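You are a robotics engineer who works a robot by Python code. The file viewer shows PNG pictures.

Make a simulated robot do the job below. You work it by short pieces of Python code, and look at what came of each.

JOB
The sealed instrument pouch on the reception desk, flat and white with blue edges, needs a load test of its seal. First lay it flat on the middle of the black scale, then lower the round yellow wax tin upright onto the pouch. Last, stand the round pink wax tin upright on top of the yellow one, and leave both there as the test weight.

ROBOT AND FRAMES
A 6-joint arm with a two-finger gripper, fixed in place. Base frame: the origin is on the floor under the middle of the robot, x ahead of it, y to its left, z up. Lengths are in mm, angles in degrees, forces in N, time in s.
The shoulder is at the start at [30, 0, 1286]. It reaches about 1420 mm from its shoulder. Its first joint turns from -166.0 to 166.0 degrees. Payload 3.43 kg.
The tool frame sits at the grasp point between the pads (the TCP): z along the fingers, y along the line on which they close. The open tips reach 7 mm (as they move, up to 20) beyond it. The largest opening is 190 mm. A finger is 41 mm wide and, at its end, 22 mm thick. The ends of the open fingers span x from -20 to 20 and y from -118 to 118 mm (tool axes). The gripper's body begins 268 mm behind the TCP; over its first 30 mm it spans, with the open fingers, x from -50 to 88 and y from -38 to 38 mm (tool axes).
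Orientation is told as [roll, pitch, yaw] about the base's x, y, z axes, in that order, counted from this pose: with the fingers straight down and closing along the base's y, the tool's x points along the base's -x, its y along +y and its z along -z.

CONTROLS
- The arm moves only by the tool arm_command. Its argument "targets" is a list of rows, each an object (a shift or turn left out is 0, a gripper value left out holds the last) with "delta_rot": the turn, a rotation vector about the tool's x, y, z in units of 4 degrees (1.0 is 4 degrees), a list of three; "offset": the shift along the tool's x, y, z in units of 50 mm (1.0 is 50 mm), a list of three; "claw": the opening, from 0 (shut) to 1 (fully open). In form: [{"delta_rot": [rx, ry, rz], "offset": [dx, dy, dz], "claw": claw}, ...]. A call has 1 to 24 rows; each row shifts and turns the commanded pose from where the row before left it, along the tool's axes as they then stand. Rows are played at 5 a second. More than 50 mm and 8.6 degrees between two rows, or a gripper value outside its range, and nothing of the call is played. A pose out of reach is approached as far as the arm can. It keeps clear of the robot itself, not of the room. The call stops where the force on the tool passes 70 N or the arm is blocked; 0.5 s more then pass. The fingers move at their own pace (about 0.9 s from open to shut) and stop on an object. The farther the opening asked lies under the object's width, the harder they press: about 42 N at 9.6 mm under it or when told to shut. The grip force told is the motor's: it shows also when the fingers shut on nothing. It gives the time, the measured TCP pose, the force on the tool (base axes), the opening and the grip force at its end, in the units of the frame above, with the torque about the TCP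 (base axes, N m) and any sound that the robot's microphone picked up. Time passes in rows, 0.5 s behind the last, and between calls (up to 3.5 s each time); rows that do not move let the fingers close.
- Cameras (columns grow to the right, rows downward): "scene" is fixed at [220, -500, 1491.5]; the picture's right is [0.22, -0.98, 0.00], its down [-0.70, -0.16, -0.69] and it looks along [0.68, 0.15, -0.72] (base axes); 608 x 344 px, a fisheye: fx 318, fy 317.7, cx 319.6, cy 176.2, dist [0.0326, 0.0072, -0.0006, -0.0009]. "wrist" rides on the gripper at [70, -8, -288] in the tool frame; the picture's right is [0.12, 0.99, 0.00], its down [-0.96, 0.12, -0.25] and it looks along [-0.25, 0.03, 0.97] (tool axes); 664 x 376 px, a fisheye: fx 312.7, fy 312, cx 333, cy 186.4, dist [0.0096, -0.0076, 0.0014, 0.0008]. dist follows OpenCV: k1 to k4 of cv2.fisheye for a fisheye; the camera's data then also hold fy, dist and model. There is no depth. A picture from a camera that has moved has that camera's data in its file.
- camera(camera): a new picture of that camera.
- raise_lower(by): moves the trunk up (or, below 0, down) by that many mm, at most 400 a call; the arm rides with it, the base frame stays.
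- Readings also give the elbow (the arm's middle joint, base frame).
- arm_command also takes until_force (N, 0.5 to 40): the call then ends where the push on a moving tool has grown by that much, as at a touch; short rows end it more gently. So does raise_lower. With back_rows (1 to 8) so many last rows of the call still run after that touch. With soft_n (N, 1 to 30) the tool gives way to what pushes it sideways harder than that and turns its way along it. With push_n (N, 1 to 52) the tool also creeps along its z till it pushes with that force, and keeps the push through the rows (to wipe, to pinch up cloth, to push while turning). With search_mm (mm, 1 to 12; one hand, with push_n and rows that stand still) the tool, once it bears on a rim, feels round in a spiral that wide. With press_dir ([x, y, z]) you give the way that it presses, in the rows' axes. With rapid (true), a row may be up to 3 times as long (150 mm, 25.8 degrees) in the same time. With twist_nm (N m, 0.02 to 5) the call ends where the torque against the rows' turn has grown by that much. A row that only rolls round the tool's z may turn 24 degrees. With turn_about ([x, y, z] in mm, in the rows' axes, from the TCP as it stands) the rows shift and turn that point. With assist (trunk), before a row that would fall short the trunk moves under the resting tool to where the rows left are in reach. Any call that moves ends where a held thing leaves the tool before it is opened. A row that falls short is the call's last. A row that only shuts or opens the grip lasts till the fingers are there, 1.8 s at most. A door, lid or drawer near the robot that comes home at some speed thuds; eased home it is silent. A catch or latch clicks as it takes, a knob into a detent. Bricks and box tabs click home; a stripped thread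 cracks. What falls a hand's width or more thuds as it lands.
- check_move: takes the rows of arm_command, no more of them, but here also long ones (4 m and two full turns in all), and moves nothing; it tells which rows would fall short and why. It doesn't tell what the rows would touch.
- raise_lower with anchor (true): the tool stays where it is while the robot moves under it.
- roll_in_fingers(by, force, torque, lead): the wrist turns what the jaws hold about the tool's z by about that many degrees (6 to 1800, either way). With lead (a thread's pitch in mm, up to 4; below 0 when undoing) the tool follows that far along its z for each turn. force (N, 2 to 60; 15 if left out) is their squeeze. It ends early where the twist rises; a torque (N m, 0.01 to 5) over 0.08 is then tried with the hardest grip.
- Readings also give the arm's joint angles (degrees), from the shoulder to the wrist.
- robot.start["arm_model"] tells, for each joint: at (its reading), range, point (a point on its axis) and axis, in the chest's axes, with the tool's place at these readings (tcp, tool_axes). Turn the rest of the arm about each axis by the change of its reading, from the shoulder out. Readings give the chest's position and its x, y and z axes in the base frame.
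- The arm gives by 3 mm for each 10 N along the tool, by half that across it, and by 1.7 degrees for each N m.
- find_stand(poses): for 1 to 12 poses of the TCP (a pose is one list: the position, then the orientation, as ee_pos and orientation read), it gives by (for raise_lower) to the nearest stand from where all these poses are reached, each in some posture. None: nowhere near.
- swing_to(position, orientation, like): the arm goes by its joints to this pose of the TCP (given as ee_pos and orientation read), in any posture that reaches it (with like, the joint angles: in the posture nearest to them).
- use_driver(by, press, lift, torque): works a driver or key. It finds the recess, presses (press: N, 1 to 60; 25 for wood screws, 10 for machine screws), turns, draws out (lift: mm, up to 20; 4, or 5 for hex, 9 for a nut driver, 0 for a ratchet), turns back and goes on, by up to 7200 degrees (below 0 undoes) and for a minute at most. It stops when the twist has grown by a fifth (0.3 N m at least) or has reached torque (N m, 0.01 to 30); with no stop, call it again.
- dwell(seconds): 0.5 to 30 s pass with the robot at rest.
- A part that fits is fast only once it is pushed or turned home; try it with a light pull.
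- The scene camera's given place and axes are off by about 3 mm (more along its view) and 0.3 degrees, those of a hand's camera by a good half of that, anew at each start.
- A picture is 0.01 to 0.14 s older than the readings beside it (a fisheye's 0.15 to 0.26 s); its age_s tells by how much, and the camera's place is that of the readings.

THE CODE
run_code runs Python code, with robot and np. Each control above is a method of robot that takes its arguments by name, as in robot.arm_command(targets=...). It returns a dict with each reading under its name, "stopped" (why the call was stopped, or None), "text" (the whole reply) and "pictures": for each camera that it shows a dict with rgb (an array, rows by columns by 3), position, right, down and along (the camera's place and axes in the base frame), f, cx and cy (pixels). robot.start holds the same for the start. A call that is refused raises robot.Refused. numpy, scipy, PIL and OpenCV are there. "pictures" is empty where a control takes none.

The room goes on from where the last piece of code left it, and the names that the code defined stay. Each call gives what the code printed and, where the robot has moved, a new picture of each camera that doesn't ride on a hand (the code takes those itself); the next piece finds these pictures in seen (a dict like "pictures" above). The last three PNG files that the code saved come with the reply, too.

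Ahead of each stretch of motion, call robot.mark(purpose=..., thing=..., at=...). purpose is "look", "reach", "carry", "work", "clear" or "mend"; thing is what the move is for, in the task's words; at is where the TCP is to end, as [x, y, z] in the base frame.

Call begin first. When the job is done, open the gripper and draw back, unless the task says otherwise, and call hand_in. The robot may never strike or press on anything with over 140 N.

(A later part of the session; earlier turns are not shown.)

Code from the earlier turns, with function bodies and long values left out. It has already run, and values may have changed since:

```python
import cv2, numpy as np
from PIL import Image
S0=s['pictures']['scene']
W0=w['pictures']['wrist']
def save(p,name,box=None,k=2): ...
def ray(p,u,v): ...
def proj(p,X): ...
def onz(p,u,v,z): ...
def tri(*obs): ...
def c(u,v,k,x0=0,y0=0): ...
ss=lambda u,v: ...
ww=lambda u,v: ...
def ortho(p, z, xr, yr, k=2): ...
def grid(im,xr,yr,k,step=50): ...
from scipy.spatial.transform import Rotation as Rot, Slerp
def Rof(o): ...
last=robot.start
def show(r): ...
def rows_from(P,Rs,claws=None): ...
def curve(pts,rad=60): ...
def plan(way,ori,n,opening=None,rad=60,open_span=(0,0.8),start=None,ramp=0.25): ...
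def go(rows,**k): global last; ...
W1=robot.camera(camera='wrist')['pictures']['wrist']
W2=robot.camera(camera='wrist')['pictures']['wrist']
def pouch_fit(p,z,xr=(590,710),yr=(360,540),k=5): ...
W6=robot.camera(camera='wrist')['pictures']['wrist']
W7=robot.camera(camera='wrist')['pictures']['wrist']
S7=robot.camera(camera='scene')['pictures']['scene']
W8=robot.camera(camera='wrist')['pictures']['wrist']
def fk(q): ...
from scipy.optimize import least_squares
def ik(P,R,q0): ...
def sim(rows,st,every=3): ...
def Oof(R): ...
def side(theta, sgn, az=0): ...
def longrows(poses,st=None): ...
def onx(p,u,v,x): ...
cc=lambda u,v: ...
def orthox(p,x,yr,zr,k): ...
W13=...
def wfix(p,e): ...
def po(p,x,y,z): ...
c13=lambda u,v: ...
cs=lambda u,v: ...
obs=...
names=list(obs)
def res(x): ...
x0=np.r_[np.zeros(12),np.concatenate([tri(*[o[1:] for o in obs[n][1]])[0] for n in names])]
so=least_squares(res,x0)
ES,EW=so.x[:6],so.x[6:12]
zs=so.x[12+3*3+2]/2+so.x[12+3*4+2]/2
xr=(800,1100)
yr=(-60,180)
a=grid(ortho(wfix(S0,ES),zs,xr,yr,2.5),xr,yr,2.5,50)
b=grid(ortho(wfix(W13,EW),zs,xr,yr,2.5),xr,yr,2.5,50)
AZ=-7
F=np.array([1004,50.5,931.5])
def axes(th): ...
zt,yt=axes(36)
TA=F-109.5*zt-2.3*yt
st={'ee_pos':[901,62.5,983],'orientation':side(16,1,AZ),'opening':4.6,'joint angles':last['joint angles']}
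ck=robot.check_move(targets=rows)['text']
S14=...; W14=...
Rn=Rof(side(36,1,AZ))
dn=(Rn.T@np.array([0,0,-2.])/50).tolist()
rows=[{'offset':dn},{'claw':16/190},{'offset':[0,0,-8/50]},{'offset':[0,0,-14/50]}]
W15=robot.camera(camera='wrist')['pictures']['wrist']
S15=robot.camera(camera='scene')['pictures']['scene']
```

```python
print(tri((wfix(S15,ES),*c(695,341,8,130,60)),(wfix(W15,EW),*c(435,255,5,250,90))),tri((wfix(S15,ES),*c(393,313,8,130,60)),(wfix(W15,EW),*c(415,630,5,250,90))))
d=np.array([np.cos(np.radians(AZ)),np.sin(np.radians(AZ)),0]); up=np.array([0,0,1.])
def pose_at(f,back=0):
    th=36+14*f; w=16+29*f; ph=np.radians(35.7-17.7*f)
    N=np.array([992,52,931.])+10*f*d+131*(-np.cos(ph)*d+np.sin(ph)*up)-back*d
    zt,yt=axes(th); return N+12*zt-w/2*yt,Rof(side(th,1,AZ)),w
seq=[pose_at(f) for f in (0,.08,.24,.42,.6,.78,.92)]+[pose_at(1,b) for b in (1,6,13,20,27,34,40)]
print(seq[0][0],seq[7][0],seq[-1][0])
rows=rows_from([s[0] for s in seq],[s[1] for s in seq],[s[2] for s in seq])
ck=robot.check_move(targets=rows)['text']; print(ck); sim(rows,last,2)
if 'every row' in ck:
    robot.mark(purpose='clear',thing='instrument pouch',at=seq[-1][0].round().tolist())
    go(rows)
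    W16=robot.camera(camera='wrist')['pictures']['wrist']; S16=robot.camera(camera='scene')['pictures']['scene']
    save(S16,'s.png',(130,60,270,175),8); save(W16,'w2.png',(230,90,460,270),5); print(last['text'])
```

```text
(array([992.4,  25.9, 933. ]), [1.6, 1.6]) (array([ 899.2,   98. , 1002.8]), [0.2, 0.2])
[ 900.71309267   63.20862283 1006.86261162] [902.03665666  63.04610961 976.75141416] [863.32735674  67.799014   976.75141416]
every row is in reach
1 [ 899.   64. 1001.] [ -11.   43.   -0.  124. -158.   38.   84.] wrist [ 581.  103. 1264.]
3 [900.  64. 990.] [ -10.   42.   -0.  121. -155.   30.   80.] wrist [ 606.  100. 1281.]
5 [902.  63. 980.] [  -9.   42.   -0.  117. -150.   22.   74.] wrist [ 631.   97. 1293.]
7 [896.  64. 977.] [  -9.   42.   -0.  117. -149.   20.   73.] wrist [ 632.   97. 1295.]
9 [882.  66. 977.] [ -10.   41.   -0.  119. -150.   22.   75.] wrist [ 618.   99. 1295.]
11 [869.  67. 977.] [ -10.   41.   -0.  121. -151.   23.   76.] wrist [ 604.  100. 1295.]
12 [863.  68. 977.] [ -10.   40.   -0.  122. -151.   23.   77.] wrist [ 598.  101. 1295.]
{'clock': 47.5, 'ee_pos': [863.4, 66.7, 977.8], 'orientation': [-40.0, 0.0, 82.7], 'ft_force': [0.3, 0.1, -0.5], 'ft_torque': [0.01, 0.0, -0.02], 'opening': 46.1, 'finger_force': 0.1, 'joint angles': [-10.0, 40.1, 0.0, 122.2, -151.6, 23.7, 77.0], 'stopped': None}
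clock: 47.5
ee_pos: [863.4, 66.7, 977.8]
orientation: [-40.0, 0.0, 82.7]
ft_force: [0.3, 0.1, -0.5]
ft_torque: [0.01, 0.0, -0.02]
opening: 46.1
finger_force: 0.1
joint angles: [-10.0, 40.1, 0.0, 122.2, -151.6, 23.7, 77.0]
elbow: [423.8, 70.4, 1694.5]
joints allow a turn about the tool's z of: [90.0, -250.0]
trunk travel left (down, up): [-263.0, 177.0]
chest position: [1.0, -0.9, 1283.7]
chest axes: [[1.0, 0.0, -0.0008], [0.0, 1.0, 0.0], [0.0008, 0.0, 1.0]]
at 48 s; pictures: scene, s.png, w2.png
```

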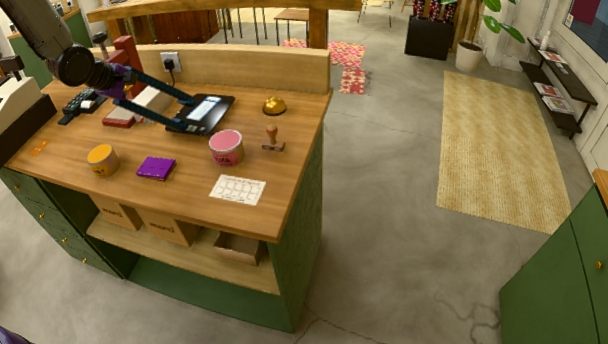

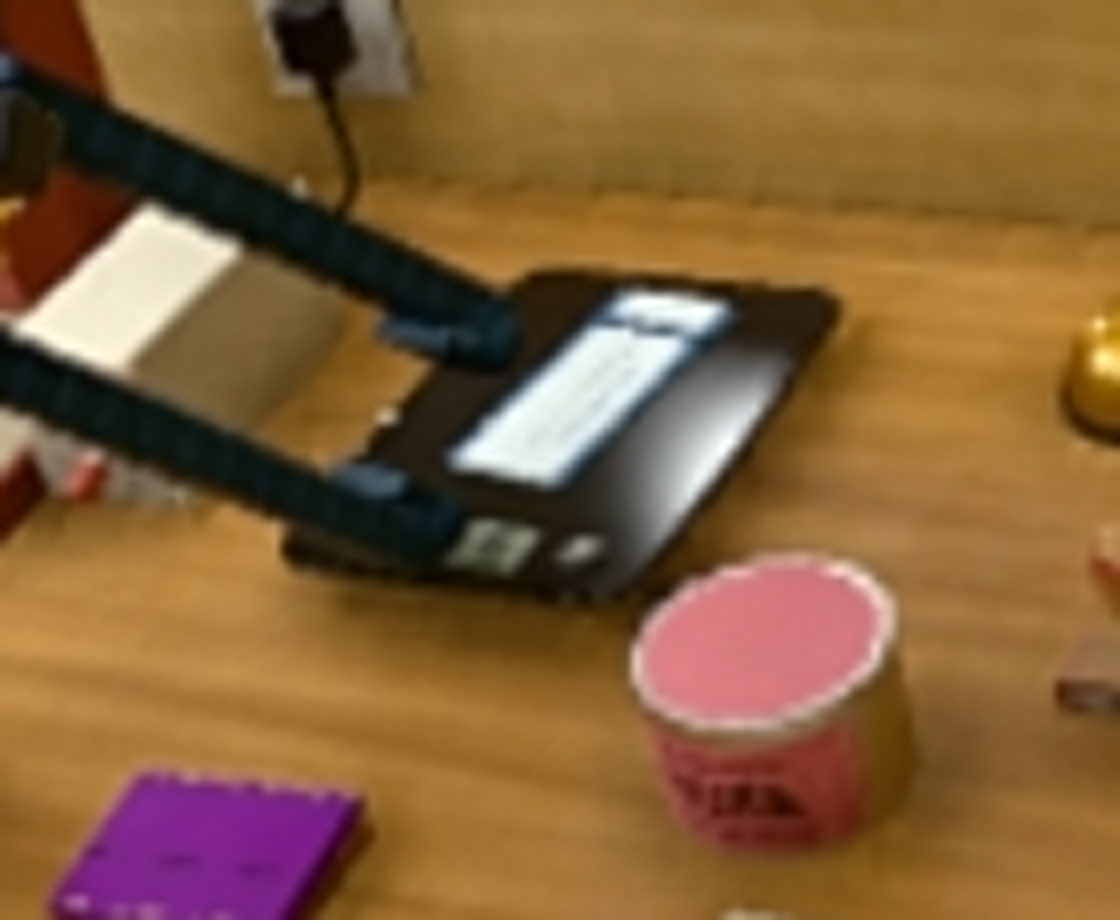

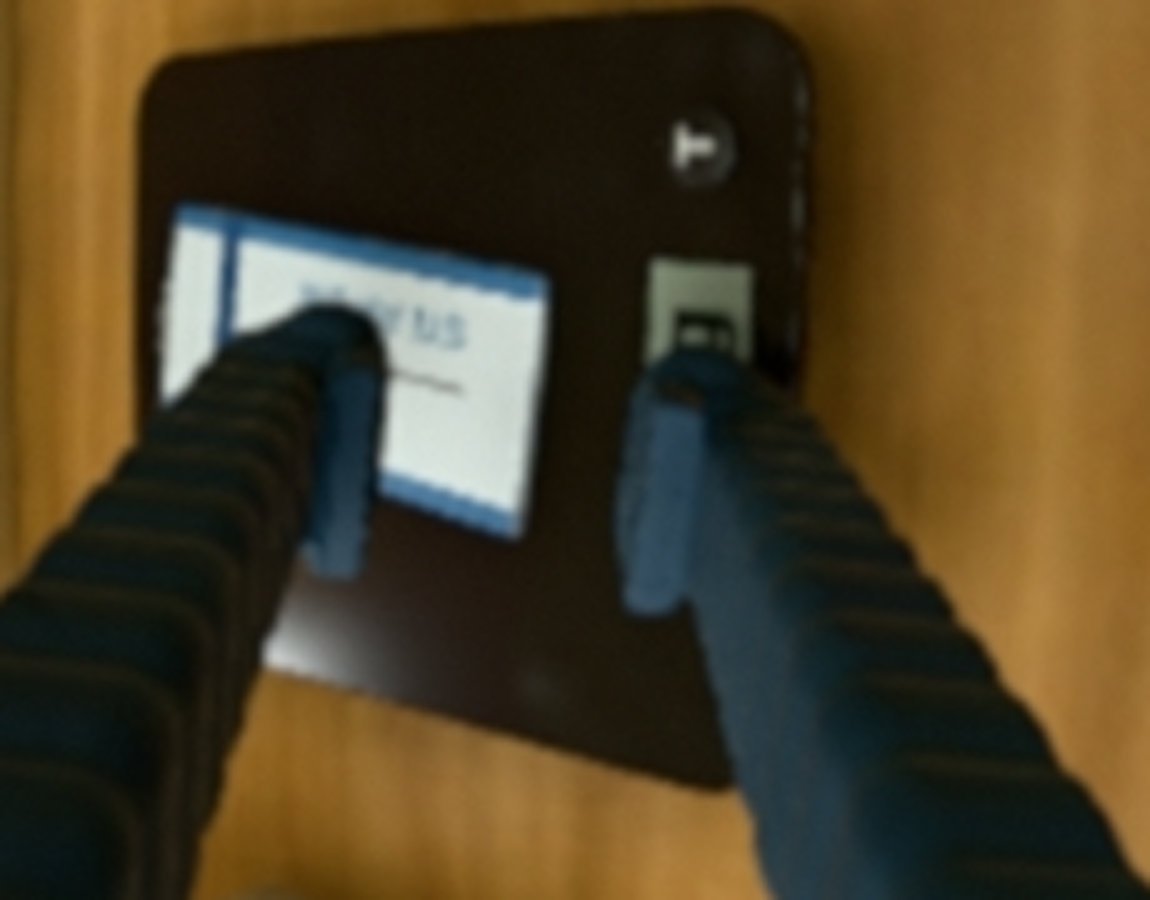

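```python
xr=(800,1100);yr=(-60,180)
a=grid(ortho(wfix(S16,ES),934,xr,yr,2.5),xr,yr,2.5,50);b=grid(ortho(wfix(W16,EW),934,xr,yr,2.5),xr,yr,2.5,50)
Image.fromarray(np.hstack([a,b])).save('o1.png')
Wc=wfix(W16,EW); c16=lambda u,v:c(u,v,5,230,90)
pc=[onz(Wc,*c16(u,v),935) for u,v in [(177,205),(547,275),(520,541)]]; print(np.round(pc,1),(pc[0]+pc[2])/2)
print('scale',[onz(Wc,*c16(u,v),930.5).round(1) for u,v in [(137,250),(803,250),(450,25),(500,727)]])
print(pouch_fit(wfix(S16,ES),935,xr=(875,1035),yr=(10,110)))
def disc(p,z,xr,yr,kind,k=4):
    im=ortho(p,z,xr,yr,k); hsv=cv2.cvtColor(im,cv2.COLOR_RGB2HSV).astype(int); im=im.astype(int)
    m=((im[...,0]>195)&(hsv[...,1]>195)) if kind=='y' else ((im[...,0]>190)&(im[...,2]>im[...,1]-8)&(im[...,0]-im[...,1]>50))
    m=cv2.morphologyEx(m.astype(np.uint8),cv2.MORPH_OPEN,np.ones((15,15),np.uint8))
    cn=max(cv2.findContours(m,cv2.RETR_EXTERNAL,cv2.CHAIN_APPROX_NONE)[0],key=cv2.contourArea)
    (u,v),(a,b),_=cv2.fitEllipse(cn); return np.round([xr[1]-v/k,yr[1]-u/k,a/k,b/k],1)
for z in (968,972,976):
    print(z,'yellow',disc(wfix(S16,ES),z,(580,730),(180,330),'y'),disc(wfix(W1,EW),z,(580,730),(180,330),'y'),'pink',disc(wfix(S16,ES),z,(700,850),(-200,-40),'p'),disc(wfix(W0,EW),z,(700,850),(-200,-40),'p'))
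```

```text
[[1017.4   19.   935. ]
 [ 887.8   34.   935. ]
 [ 893.6   93.9  935. ]] [955.51270586  56.44718538 935.        ]
scale [array([1041.8,   31.8,  930.5]), array([827.2,  26.2, 930.5]), array([922. , -23.5, 930.5]), array([902. , 141.1, 930.5])]
[956.75  52.83  69.01 131.13 -84.22]
968 yellow [655.7 257.4  71.3  73.5] [649.9 246.4  79.4  79.8] pink [ 781.1 -115.1   80.2   81.3] [ 781.4 -127.    76.1   78.1]
972 yellow [652.4 251.6  70.7  73. ] [649.8 249.8  78.4  78.9] pink [ 776.8 -118.    79.6   80.7] [ 777.4 -120.9   75.5   77.4]
976 yellow [649.  245.8  70.2  72.4] [649.7 253.2  77.4  77.8] pink [ 772.5 -121.    78.9   80.1] [ 773.4 -114.8   74.8   76.7]
at 48 s; pictures: o1.png
```

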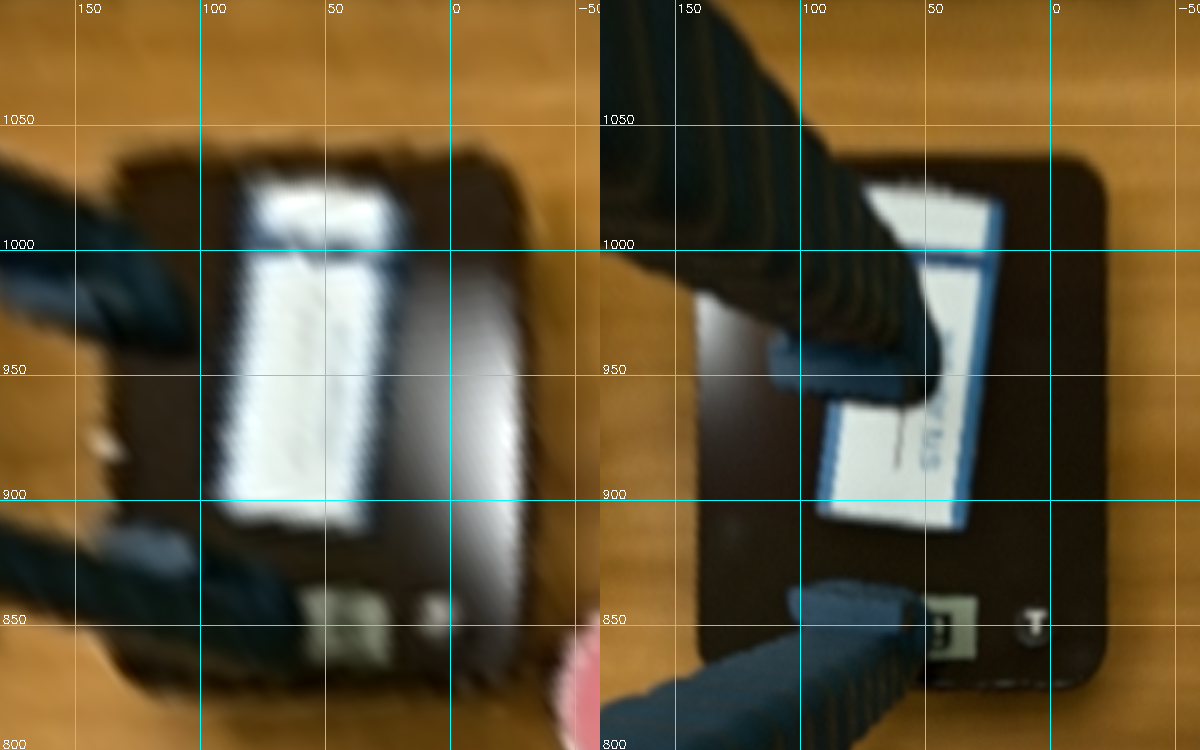

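```python
st={'ee_pos':[863.4,67,977.3],'orientation':side(50,1,AZ),'opening':46,'joint angles':last['joint angles']}
rows=plan([[875,66,990],[937,60,990],[939,59.5,982]],side(50,1,AZ),6,start=st,rad=12)
ck=robot.check_move(targets=rows)['text']; print(ck); sim(rows,st,2)
Rn=Rof(side(50,1,AZ))
def wrow(v,R,**k): return dict(offset=(R.T@np.array(v,float)/50).tolist(),**k)
if 'every row' in ck:
    robot.mark(purpose='mend',thing='instrument pouch',at=[921,61,975])
    go(rows)
    go([wrow([0,0,-1.4],Rn) for i in range(11)],until_force=2.5)
    W17=robot.camera(camera='wrist')['pictures']['wrist']; S17=robot.camera(camera='scene')['pictures']['scene']
    save(S17,'s.png',(130,60,270,175),8); save(W17,'w2.png',(250,80,490,280),5)
```

```text
max step 18.1 0.0
every row is in reach
1 [883.  65. 990.] [  -9.   40.   -0.  119. -149.   21.   73.] wrist [ 618.   98. 1308.]
3 [919.  62. 990.] [  -9.   42.   -0.  114. -145.   18.   68.] wrist [ 654.   94. 1308.]
5 [939.  60. 982.] [  -8.   44.    0.  111. -144.   17.   67.] wrist [ 674.   92. 1300.]
{'clock': 49.1, 'ee_pos': [935.7, 58.6, 981.7], 'orientation': [-39.9, 0.1, 82.8], 'ft_force': [-0.6, -0.1, -0.2], 'ft_torque': [-0.01, 0.01, -0.04], 'opening': 46.1, 'finger_force': 0.0, 'joint angles': [-8.3, 43.1, 0.0, 111.4, -143.1, 16.7, 66.3], 'stopped': None}
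{'clock': 51.4, 'ee_pos': [937.5, 58.9, 972.8], 'orientation': [-39.9, 0.0, 82.8], 'ft_force': [-0.8, -0.6, 0.0], 'ft_torque': [0.01, -0.03, 0.03], 'opening': 46.1, 'finger_force': 0.0, 'joint angles': [-8.2, 43.9, 0.0, 111.4, -144.9, 17.3, 68.0], 'stopped': "stopped in row 9: the force on the tool changed by as much as was asked; the commanded pose now lies on the row's line, as far along as the tool got"}
at 51 s; pictures: scene, s.png, w2.png
```

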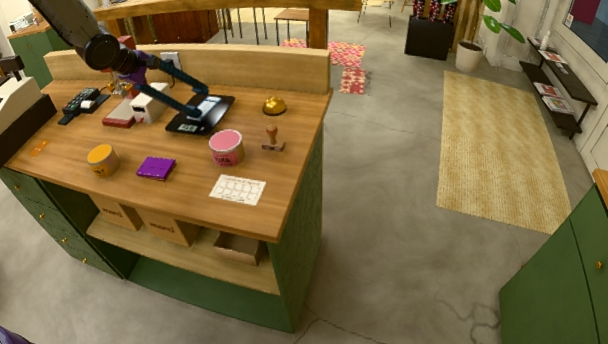

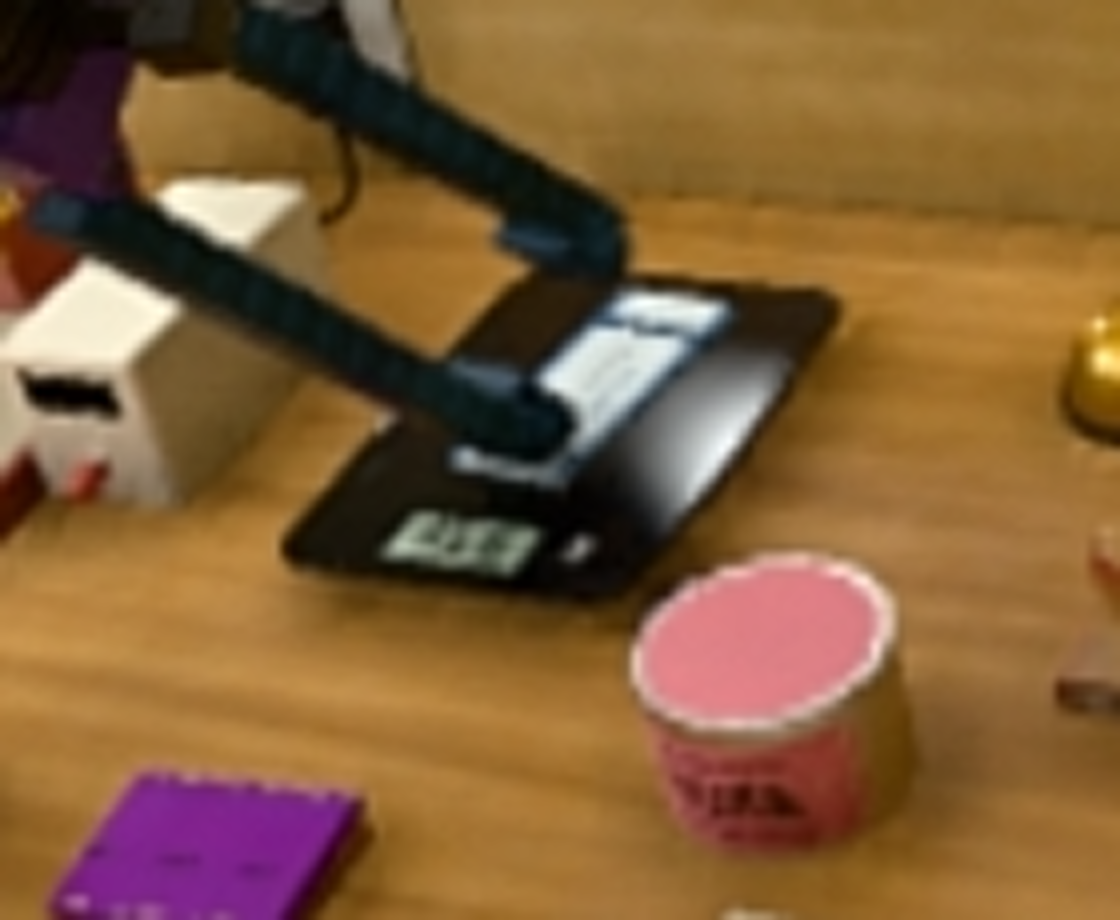

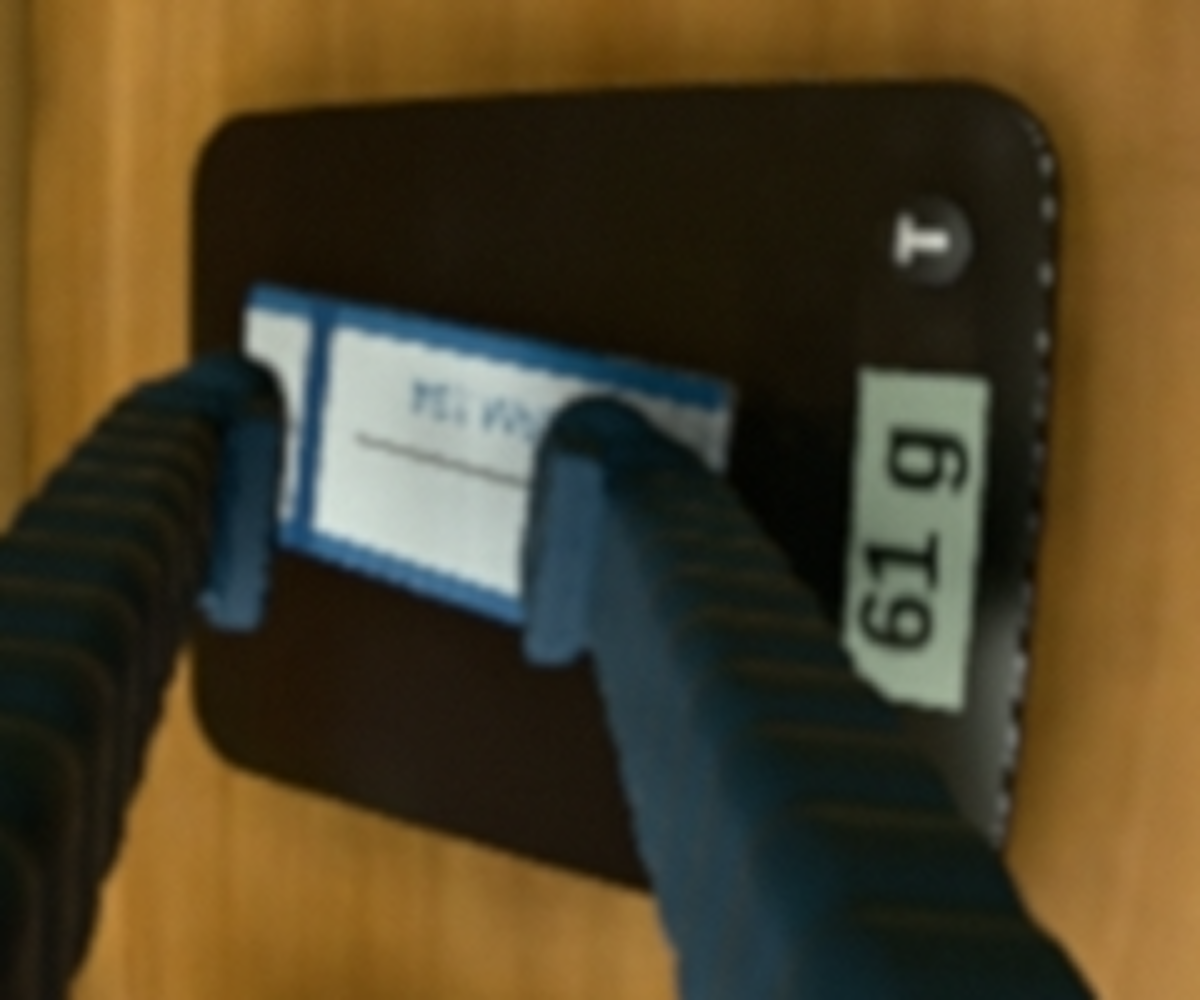

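```python
rows=[wrow([0,0,-1.1],Rn)]+[wrow([-18*f,2*f,0],Rn) for f in (.12,.25,.26,.25,.12)]
go(rows)
W18=robot.camera(camera='wrist')['pictures']['wrist']; S18=robot.camera(camera='scene')['pictures']['scene']
xr=(800,1100);yr=(-60,180)
a=grid(ortho(wfix(S18,ES),933,xr,yr,2.5),xr,yr,2.5,50);b=grid(ortho(wfix(W18,EW),933,xr,yr,2.5),xr,yr,2.5,50)
Image.fromarray(np.hstack([a,b])).save('o1.png')
```

```text
{'clock': 52.8, 'ee_pos': [920.6, 61.3, 973.4], 'orientation': [-39.9, 0.0, 82.8], 'ft_force': [-0.8, -1.7, 5.5], 'ft_torque': [-0.04, 0.11, 0.02], 'opening': 45.7, 'finger_force': 0.1, 'joint angles': [-8.6, 43.1, 0.0, 113.9, -147.1, 18.9, 70.8], 'stopped': None}
at 53 s; pictures: scene, o1.png
```

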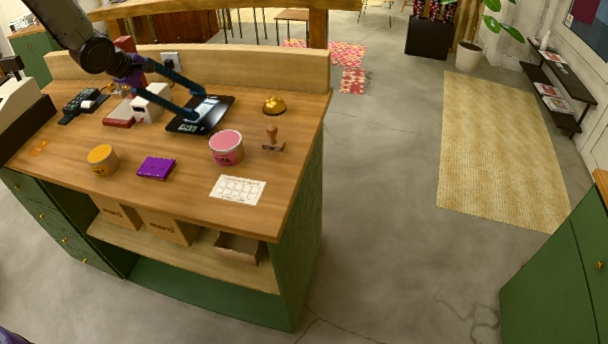

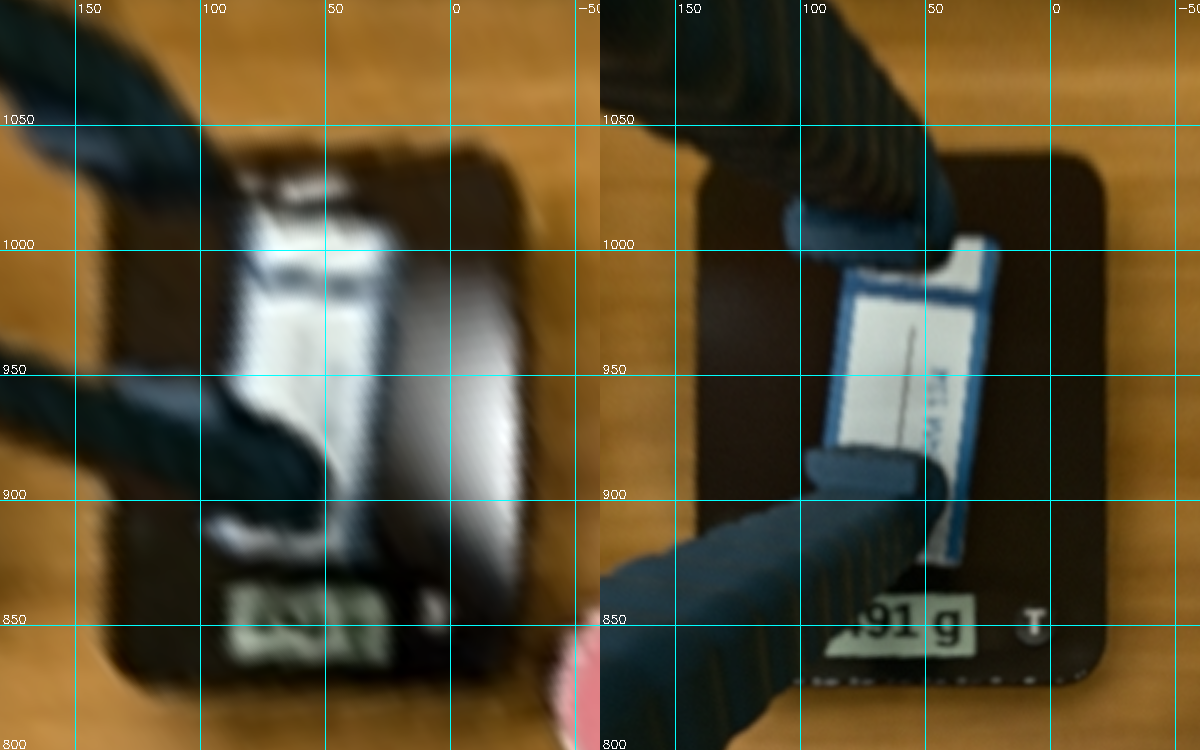

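```python
YAW=50; OV=[0,0,YAW]
q0=np.array(last['joint angles']); q1=ik(np.array([650.5,250.5,1010]),Rof(OV),np.array([-22,34,0,105,0,42,-28.])); print(q1.round())
n=18
C,s=curve([[920.5,61,972.5],[915,62,1035],[700,215,1045],[650.5,250.5,1010]],45)
t=(np.arange(n)+.5)/n; v=np.minimum(1,np.minimum(t,1-t)/.25); f=np.clip(np.r_[0,np.cumsum(v)]/v.sum(),0,1)
P=np.stack([np.interp(f*s[-1],s,C[:,k]) for k in range(3)],1)
Rs=[Rot.from_matrix(fk(q0+(q1-q0)*x)[1]).as_matrix() for x in f]; Rs[0]=Rof(side(50,1,AZ)); Rs[-1]=Rof(OV)
cl=[None if x<0.15 else 46+(125-46)*min(1,(x-0.15)/0.7) for x in f]
rows=rows_from(P,Rs,cl)
print(max(np.linalg.norm(r['offset'])*50 for r in rows),max(np.linalg.norm(r['delta_rot'])*4 for r in rows))
ck=robot.check_move(targets=rows)['text']; print(ck); sim(rows,last,1)
```

```text
[-22.  35.   0. 106.   0.  39. -28.]
28.049048166605434 5.9873817079965965
every row is in reach
0 [920.  61. 977.] [  -9.   43.   -0.  114. -145.   19.   69.] wrist [ 655.   98. 1293.]
1 [920.  61. 986.] [ -10.   42.   -0.  114. -140.   20.   66.] wrist [ 653.  106. 1301.]
2 [ 918.   62. 1001.] [ -11.   41.   -0.  114. -132.   20.   61.] wrist [ 650.  119. 1313.]
3 [ 910.   67. 1021.] [ -13.   40.   -0.  114. -121.   22.   53.] wrist [ 645.  141. 1331.]
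4 [ 891.   80. 1036.] [ -16.   38.   -0.  114. -108.   25.   45.] wrist [ 632.  176. 1345.]
5 [ 868.   96. 1038.] [-20.  38.  -0. 114. -96.  28.  40.] wrist [ 622.  213. 1351.]
6 [ 846.  112. 1039.] [-23.  38.  -0. 113. -85.  31.  34.] wrist [ 616.  245. 1358.]
7 [ 823.  129. 1040.] [-25.  37.  -0. 111. -74.  33.  28.] wrist [ 614.  273. 1369.]
8 [ 800.  145. 1042.] [-27.  37.  -0. 109. -63.  36.  21.] wrist [ 616.  296. 1381.]
9 [ 777.  161. 1043.] [-28.  37.  -0. 107. -53.  38.  14.] wrist [ 621.  312. 1396.]
10 [ 754.  178. 1044.] [-28.  36.  -0. 105. -44.  40.   8.] wrist [ 627.  320. 1412.]
11 [ 732.  194. 1045.] [-28.  36.  -0. 104. -34.  42.   1.] wrist [ 633.  320. 1428.]
12 [ 709.  210. 1042.] [-27.  35.  -0. 103. -26.  43.  -5.] wrist [ 640.  313. 1438.]
13 [ 687.  226. 1035.] [-26.  35.  -0. 103. -17.  43. -12.] wrist [ 646.  298. 1441.]
14 [ 671.  237. 1025.] [-24.  35.  -0. 104. -10.  42. -18.] wrist [ 649.  280. 1438.]
15 [ 660.  245. 1018.] [-23.  35.  -0. 105.  -5.  41. -23.] wrist [ 651.  265. 1432.]
16 [ 654.  250. 1013.] [-22.  35.  -0. 105.  -1.  40. -27.] wrist [ 652.  255. 1428.]
17 [ 651.  252. 1011.] [-22.  35.  -0. 106.   0.  40. -28.] wrist [ 652.  252. 1426.]
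at 53 s; pictures: scene
```

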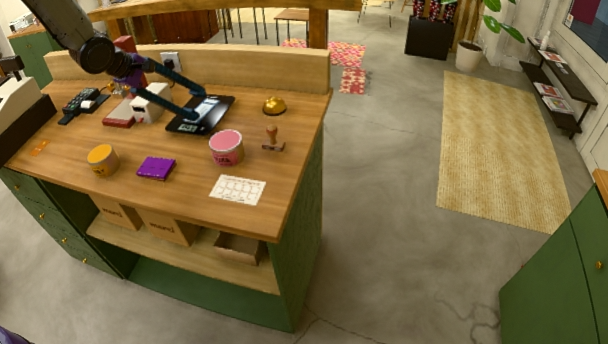

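```python
robot.mark(purpose='reach',thing='yellow wax tin',at=[650.5,250.5,952])
go(rows)
W19=robot.camera(camera='wrist')['pictures']['wrist']; S19=robot.camera(camera='scene')['pictures']['scene']
save(W19,'w.png',None,2); save(S19,'s.png',(50,60,270,200),6)
print(disc(wfix(W19,EW),973,(580,730),(180,330),'y'))
xr=(560,740);yr=(160,340)
Image.fromarray(grid(ortho(wfix(W19,EW),973,xr,yr,4),xr,yr,4,20)).save('o1.png')
print(pouch_fit(wfix(S19,ES),935,xr=(868,1016),yr=(10,110)))
```

```text
{'clock': 56.9, 'ee_pos': [650.9, 252.9, 1010.3], 'orientation': [0.1, 0.1, 49.9], 'ft_force': [-0.7, 0.1, 1.0], 'ft_torque': [0.01, -0.01, 0.05], 'opening': 125.2, 'finger_force': 0.1, 'joint angles': [-22.2, 34.5, 0.0, 105.9, 0.0, 39.7, -27.8], 'stopped': None}
[652.4 242.8  58.2  76.8]
[939.23  54.09  68.74 130.91 -81.53]
at 57 s; pictures: scene, w.png, s.png, o1.png
```

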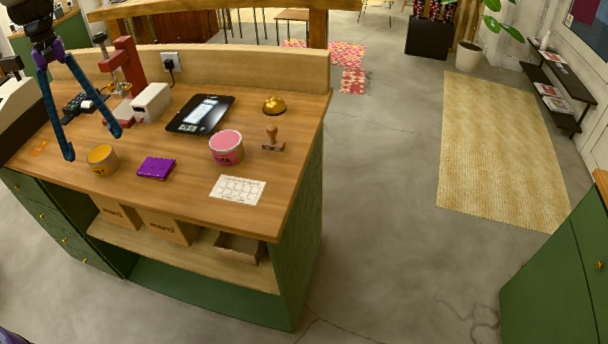

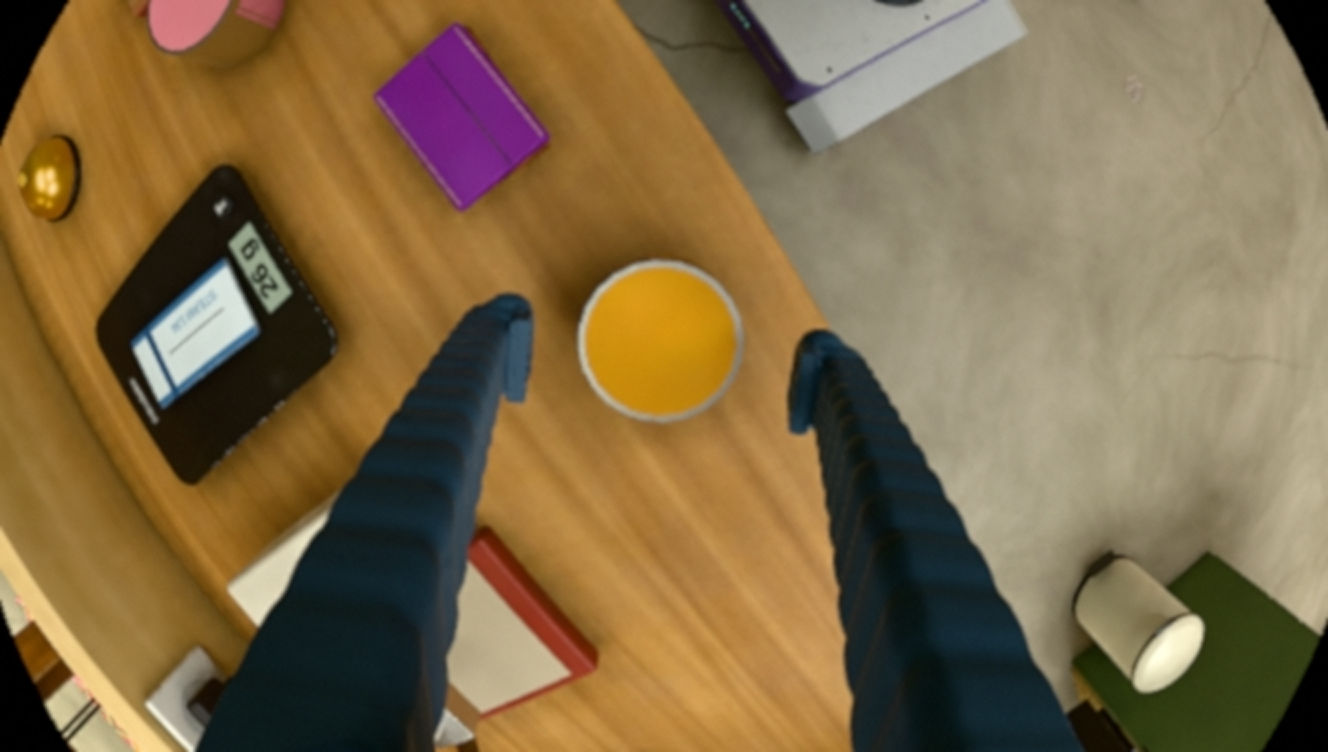

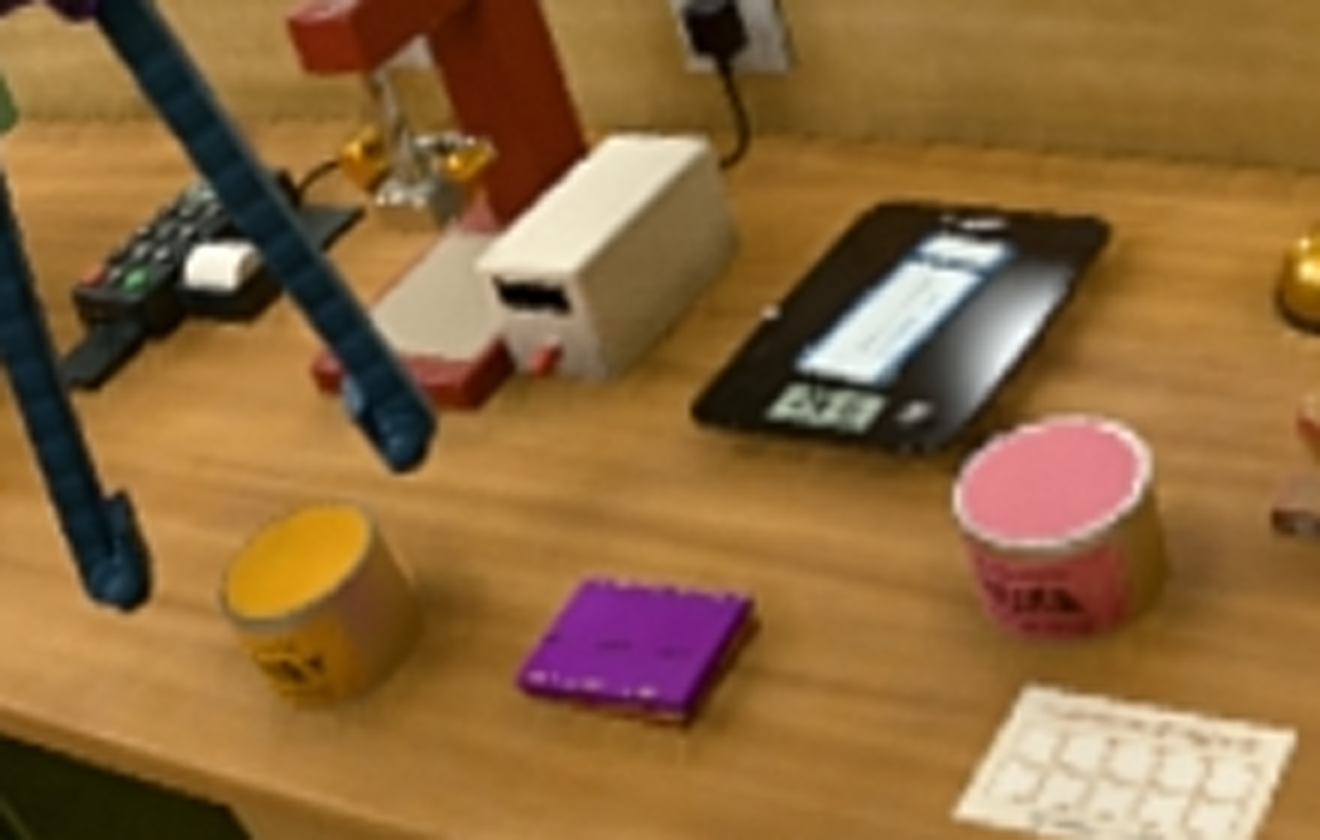

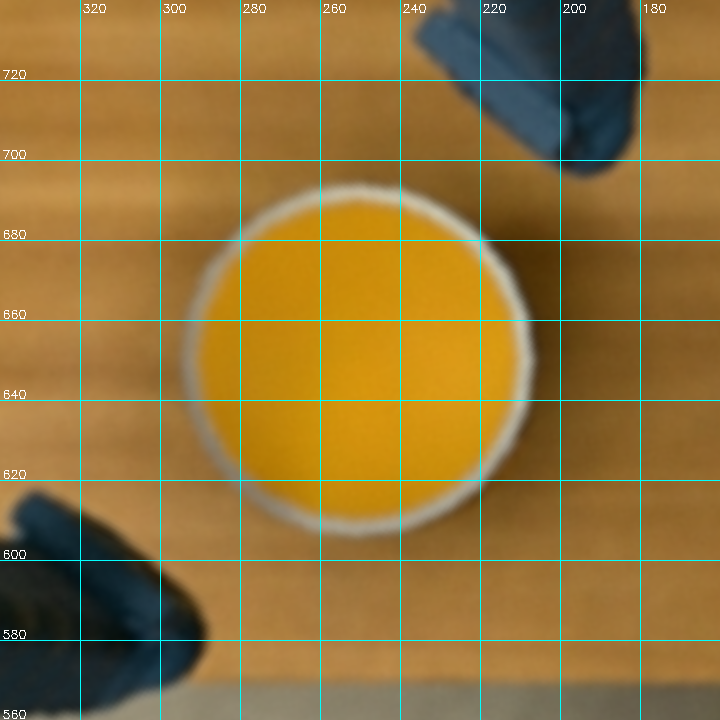

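```python
st={'ee_pos':[651,252.5,1010.3],'orientation':OV,'opening':125}
rows=plan([[650,250.5,951]],OV,5,start=st,opening=104,open_span=(0.3,1))+[{'claw':o/190} for o in (92,84,74,74)]
go(rows)
W20=robot.camera(camera='wrist')['pictures']['wrist']; S20=robot.camera(camera='scene')['pictures']['scene']
Image.fromarray(grid(ortho(wfix(W20,EW),973,xr,yr,4),xr,yr,4,20)).save('o1.png')
xr2=(800,1100);yr2=(-60,180)
Image.fromarray(grid(ortho(wfix(W19,EW),935,xr2,yr2,3),xr2,yr2,3,20)).save('o2.png')
print(pouch_fit(wfix(W19,EW),935,xr=(868,1016),yr=(10,110)))
```

```text
max step 15.6 0.0
{'clock': 59.6, 'ee_pos': [649.8, 249.9, 950.7], 'orientation': [0.0, 0.0, 50.0], 'ft_force': [0.4, 1.2, 1.1], 'ft_torque': [0.02, -0.02, 0.04], 'opening': 91.1, 'finger_force': 41.8, 'joint angles': [-22.0, 38.8, 0.0, 107.7, -0.1, 33.5, -27.9], 'stopped': None}
mean force [0.31, 0.12, 1.26]
[937.3   61.76  60.4  131.32 -82.97]
at 60 s; pictures: scene, o1.png, o2.png
```

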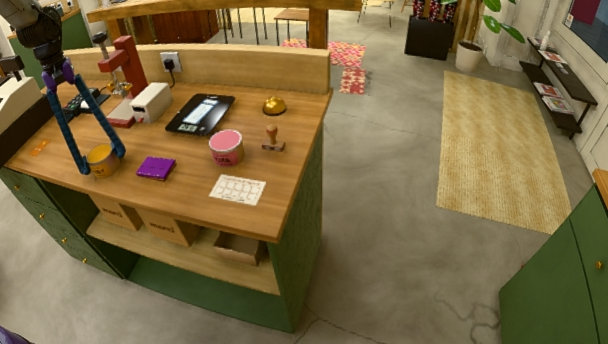

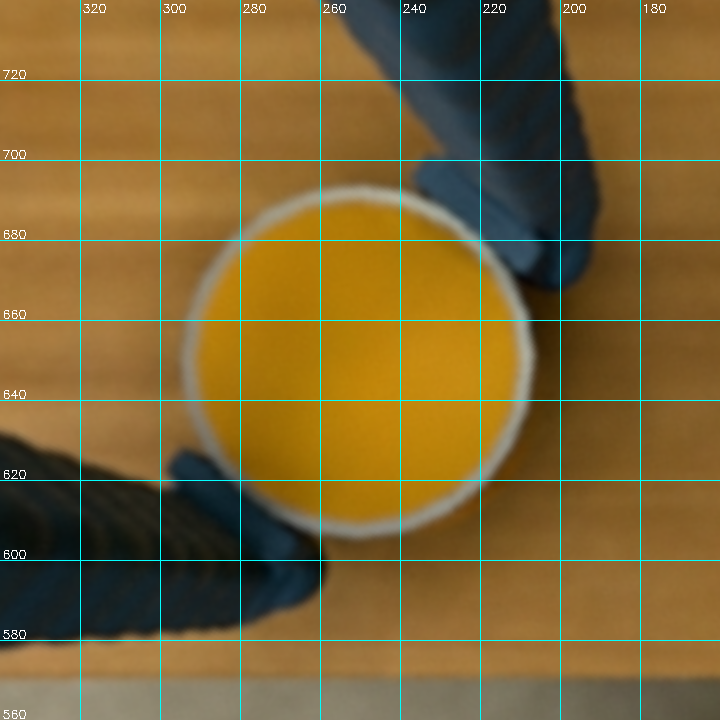

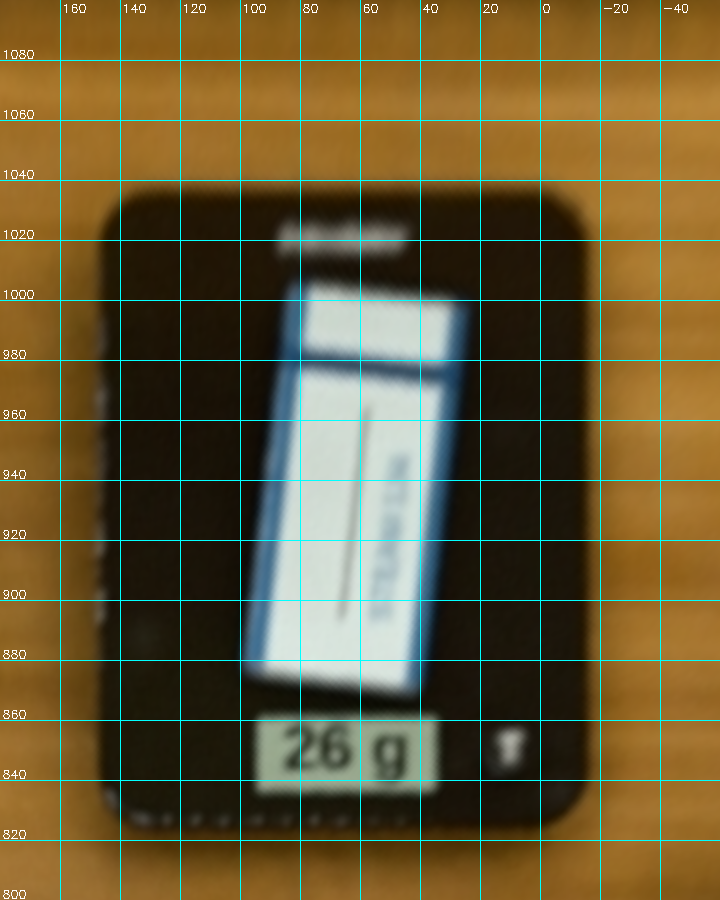

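```python
st={'ee_pos':[650,250.3,951],'orientation':OV,'opening':91,'joint angles':last['joint angles']}
rows=plan([[650,250.3,1025],[939.5,58,1030],[939.5,58,990]],OV,17,start=st,rad=50)
ck=robot.check_move(targets=rows)['text']; print(ck)
if 'every row' in ck:
    robot.mark(purpose='carry',thing='yellow wax tin',at=[939.5,58,976])
    go(rows)
    W21=robot.camera(camera='wrist')['pictures']['wrist']; S21=robot.camera(camera='scene')['pictures']['scene']
    a=grid(ortho(wfix(W21,EW),935,xr2,yr2,3),xr2,yr2,3,20); b=grid(ortho(wfix(W21,EW),last['ee_pos'][2]+22,xr2,yr2,3),xr2,yr2,3,20)
    Image.fromarray(np.hstack([a,b])).save('o2.png'); save(S21,'s.png',(130,50,270,175),8)
```

```text
max step 33.6 0.0
every row is in reach
{'clock': 63.4, 'ee_pos': [939.4, 57.4, 990.0], 'orientation': [0.1, 0.0, 50.0], 'ft_force': [0.1, -0.5, -3.4], 'ft_torque': [0.02, -0.01, 0.0], 'opening': 91.1, 'finger_force': 41.0, 'joint angles': [-3.6, 57.3, 0.0, 58.9, -0.1, 63.9, -46.3], 'stopped': None}
at 63 s; pictures: scene, o2.png, s.png
```

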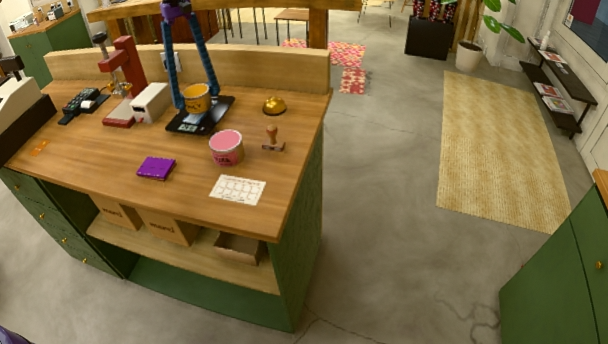

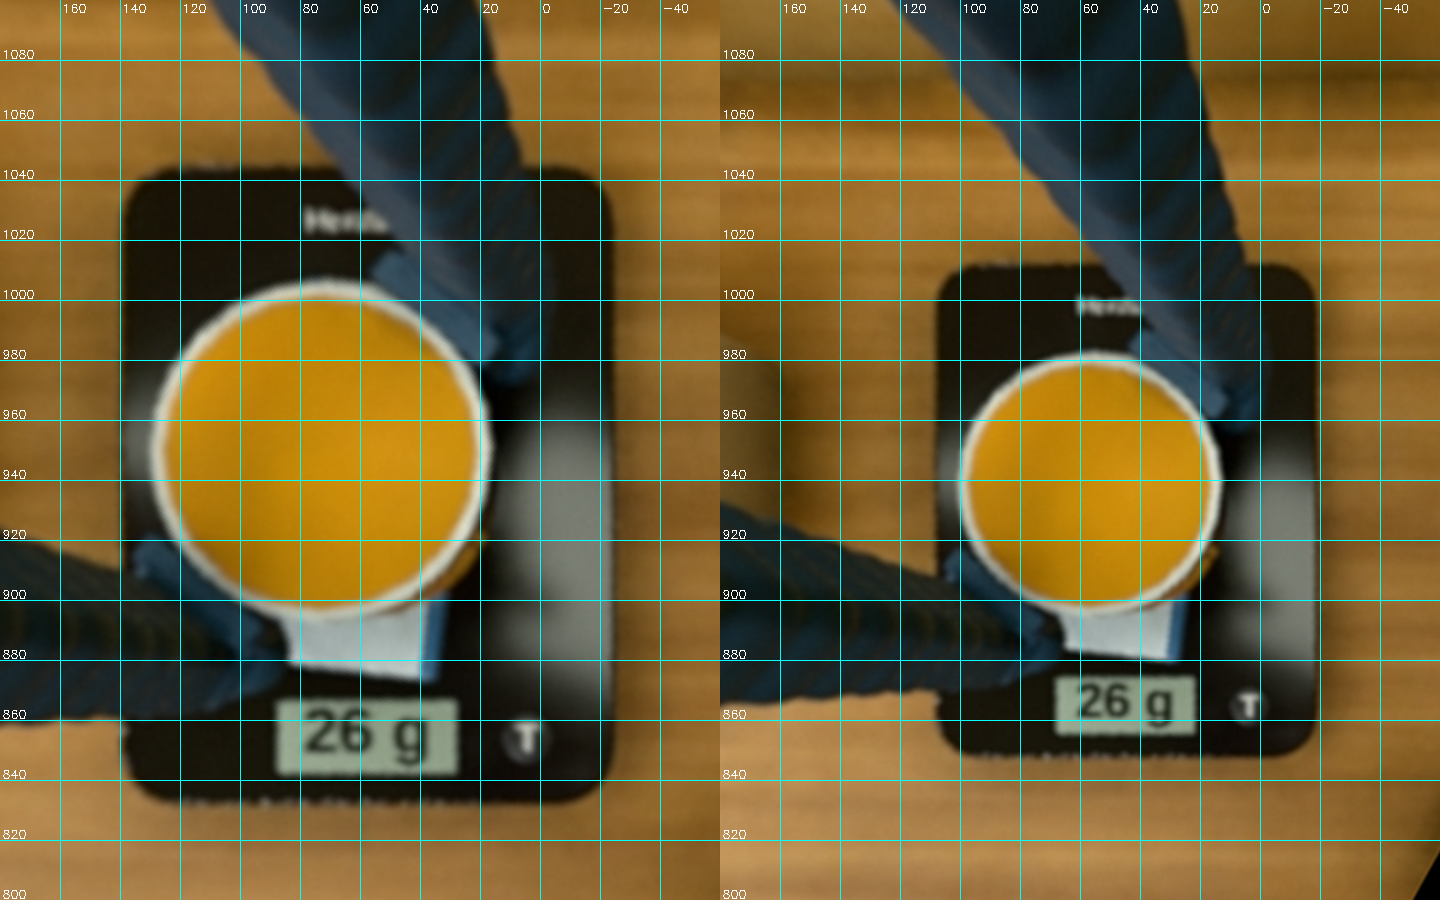

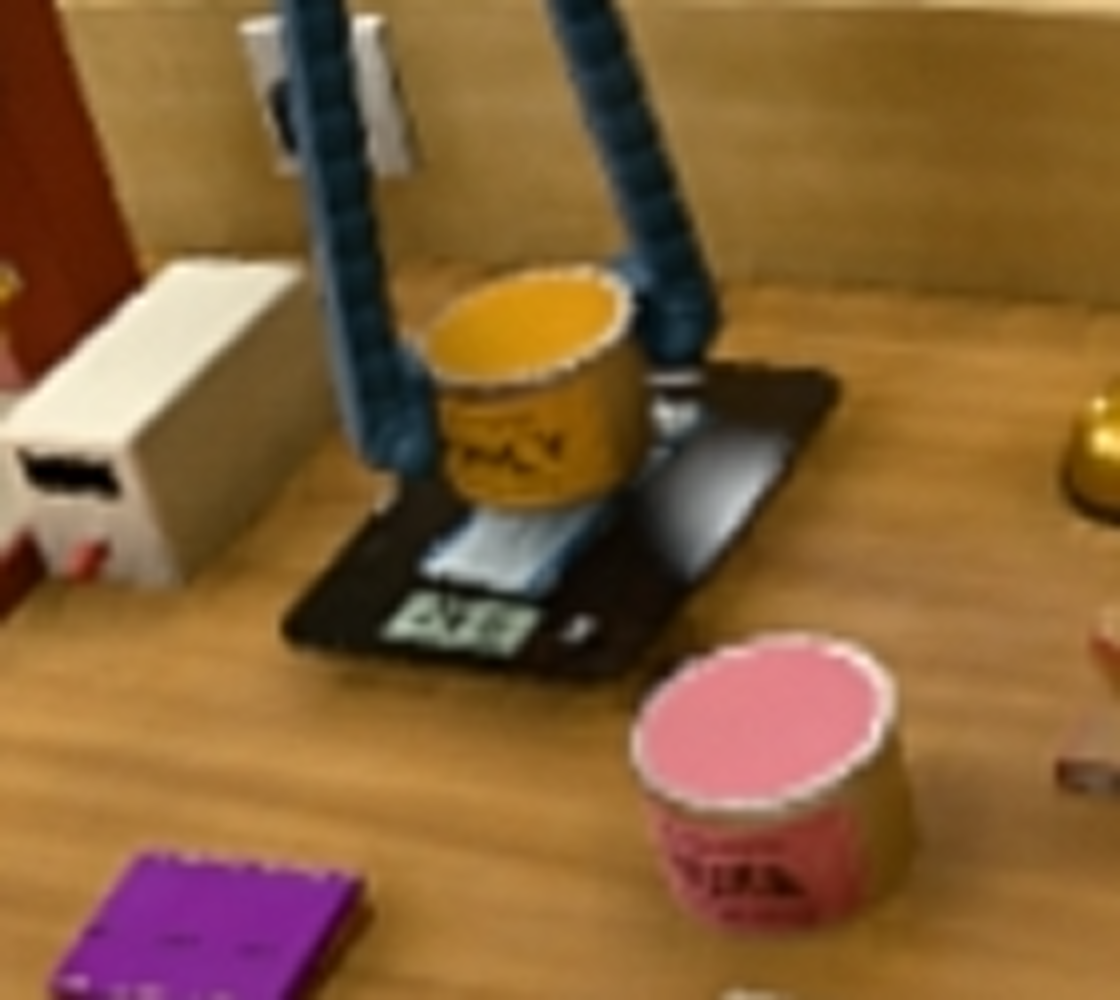

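```python
RV=Rof(OV)
rows=[wrow([1,-.5,-3.5],RV),wrow([1,-.5,-3.5],RV)]+[wrow([0,0,-1.4],RV) for i in range(11)]
go(rows,until_force=4)
W22=robot.camera(camera='wrist')['pictures']['wrist']; S22=robot.camera(camera='scene')['pictures']['scene']
a=grid(ortho(wfix(W22,EW),935,xr2,yr2,3),xr2,yr2,3,20); b=grid(ortho(wfix(W22,EW),last['ee_pos'][2]+22,xr2,yr2,3),xr2,yr2,3,20)
Image.fromarray(np.hstack([a,b])).save('o2.png'); save(S22,'s.png',(130,50,270,175),8)
```

```text
{'clock': 65.9, 'ee_pos': [941.8, 54.4, 974.3], 'orientation': [0.0, 0.0, 50.0], 'ft_force': [1.1, -0.2, -2.8], 'ft_torque': [0.0, 0.01, 0.0], 'opening': 91.1, 'finger_force': 41.5, 'joint angles': [-3.5, 58.3, 0.0, 58.8, -0.1, 62.9, -46.4], 'stopped': "stopped in row 10: the force on the tool changed by as much as was asked; the commanded pose now lies on the row's line, as far along as the tool got"}
at 66 s; pictures: scene, o2.png, s.png
```

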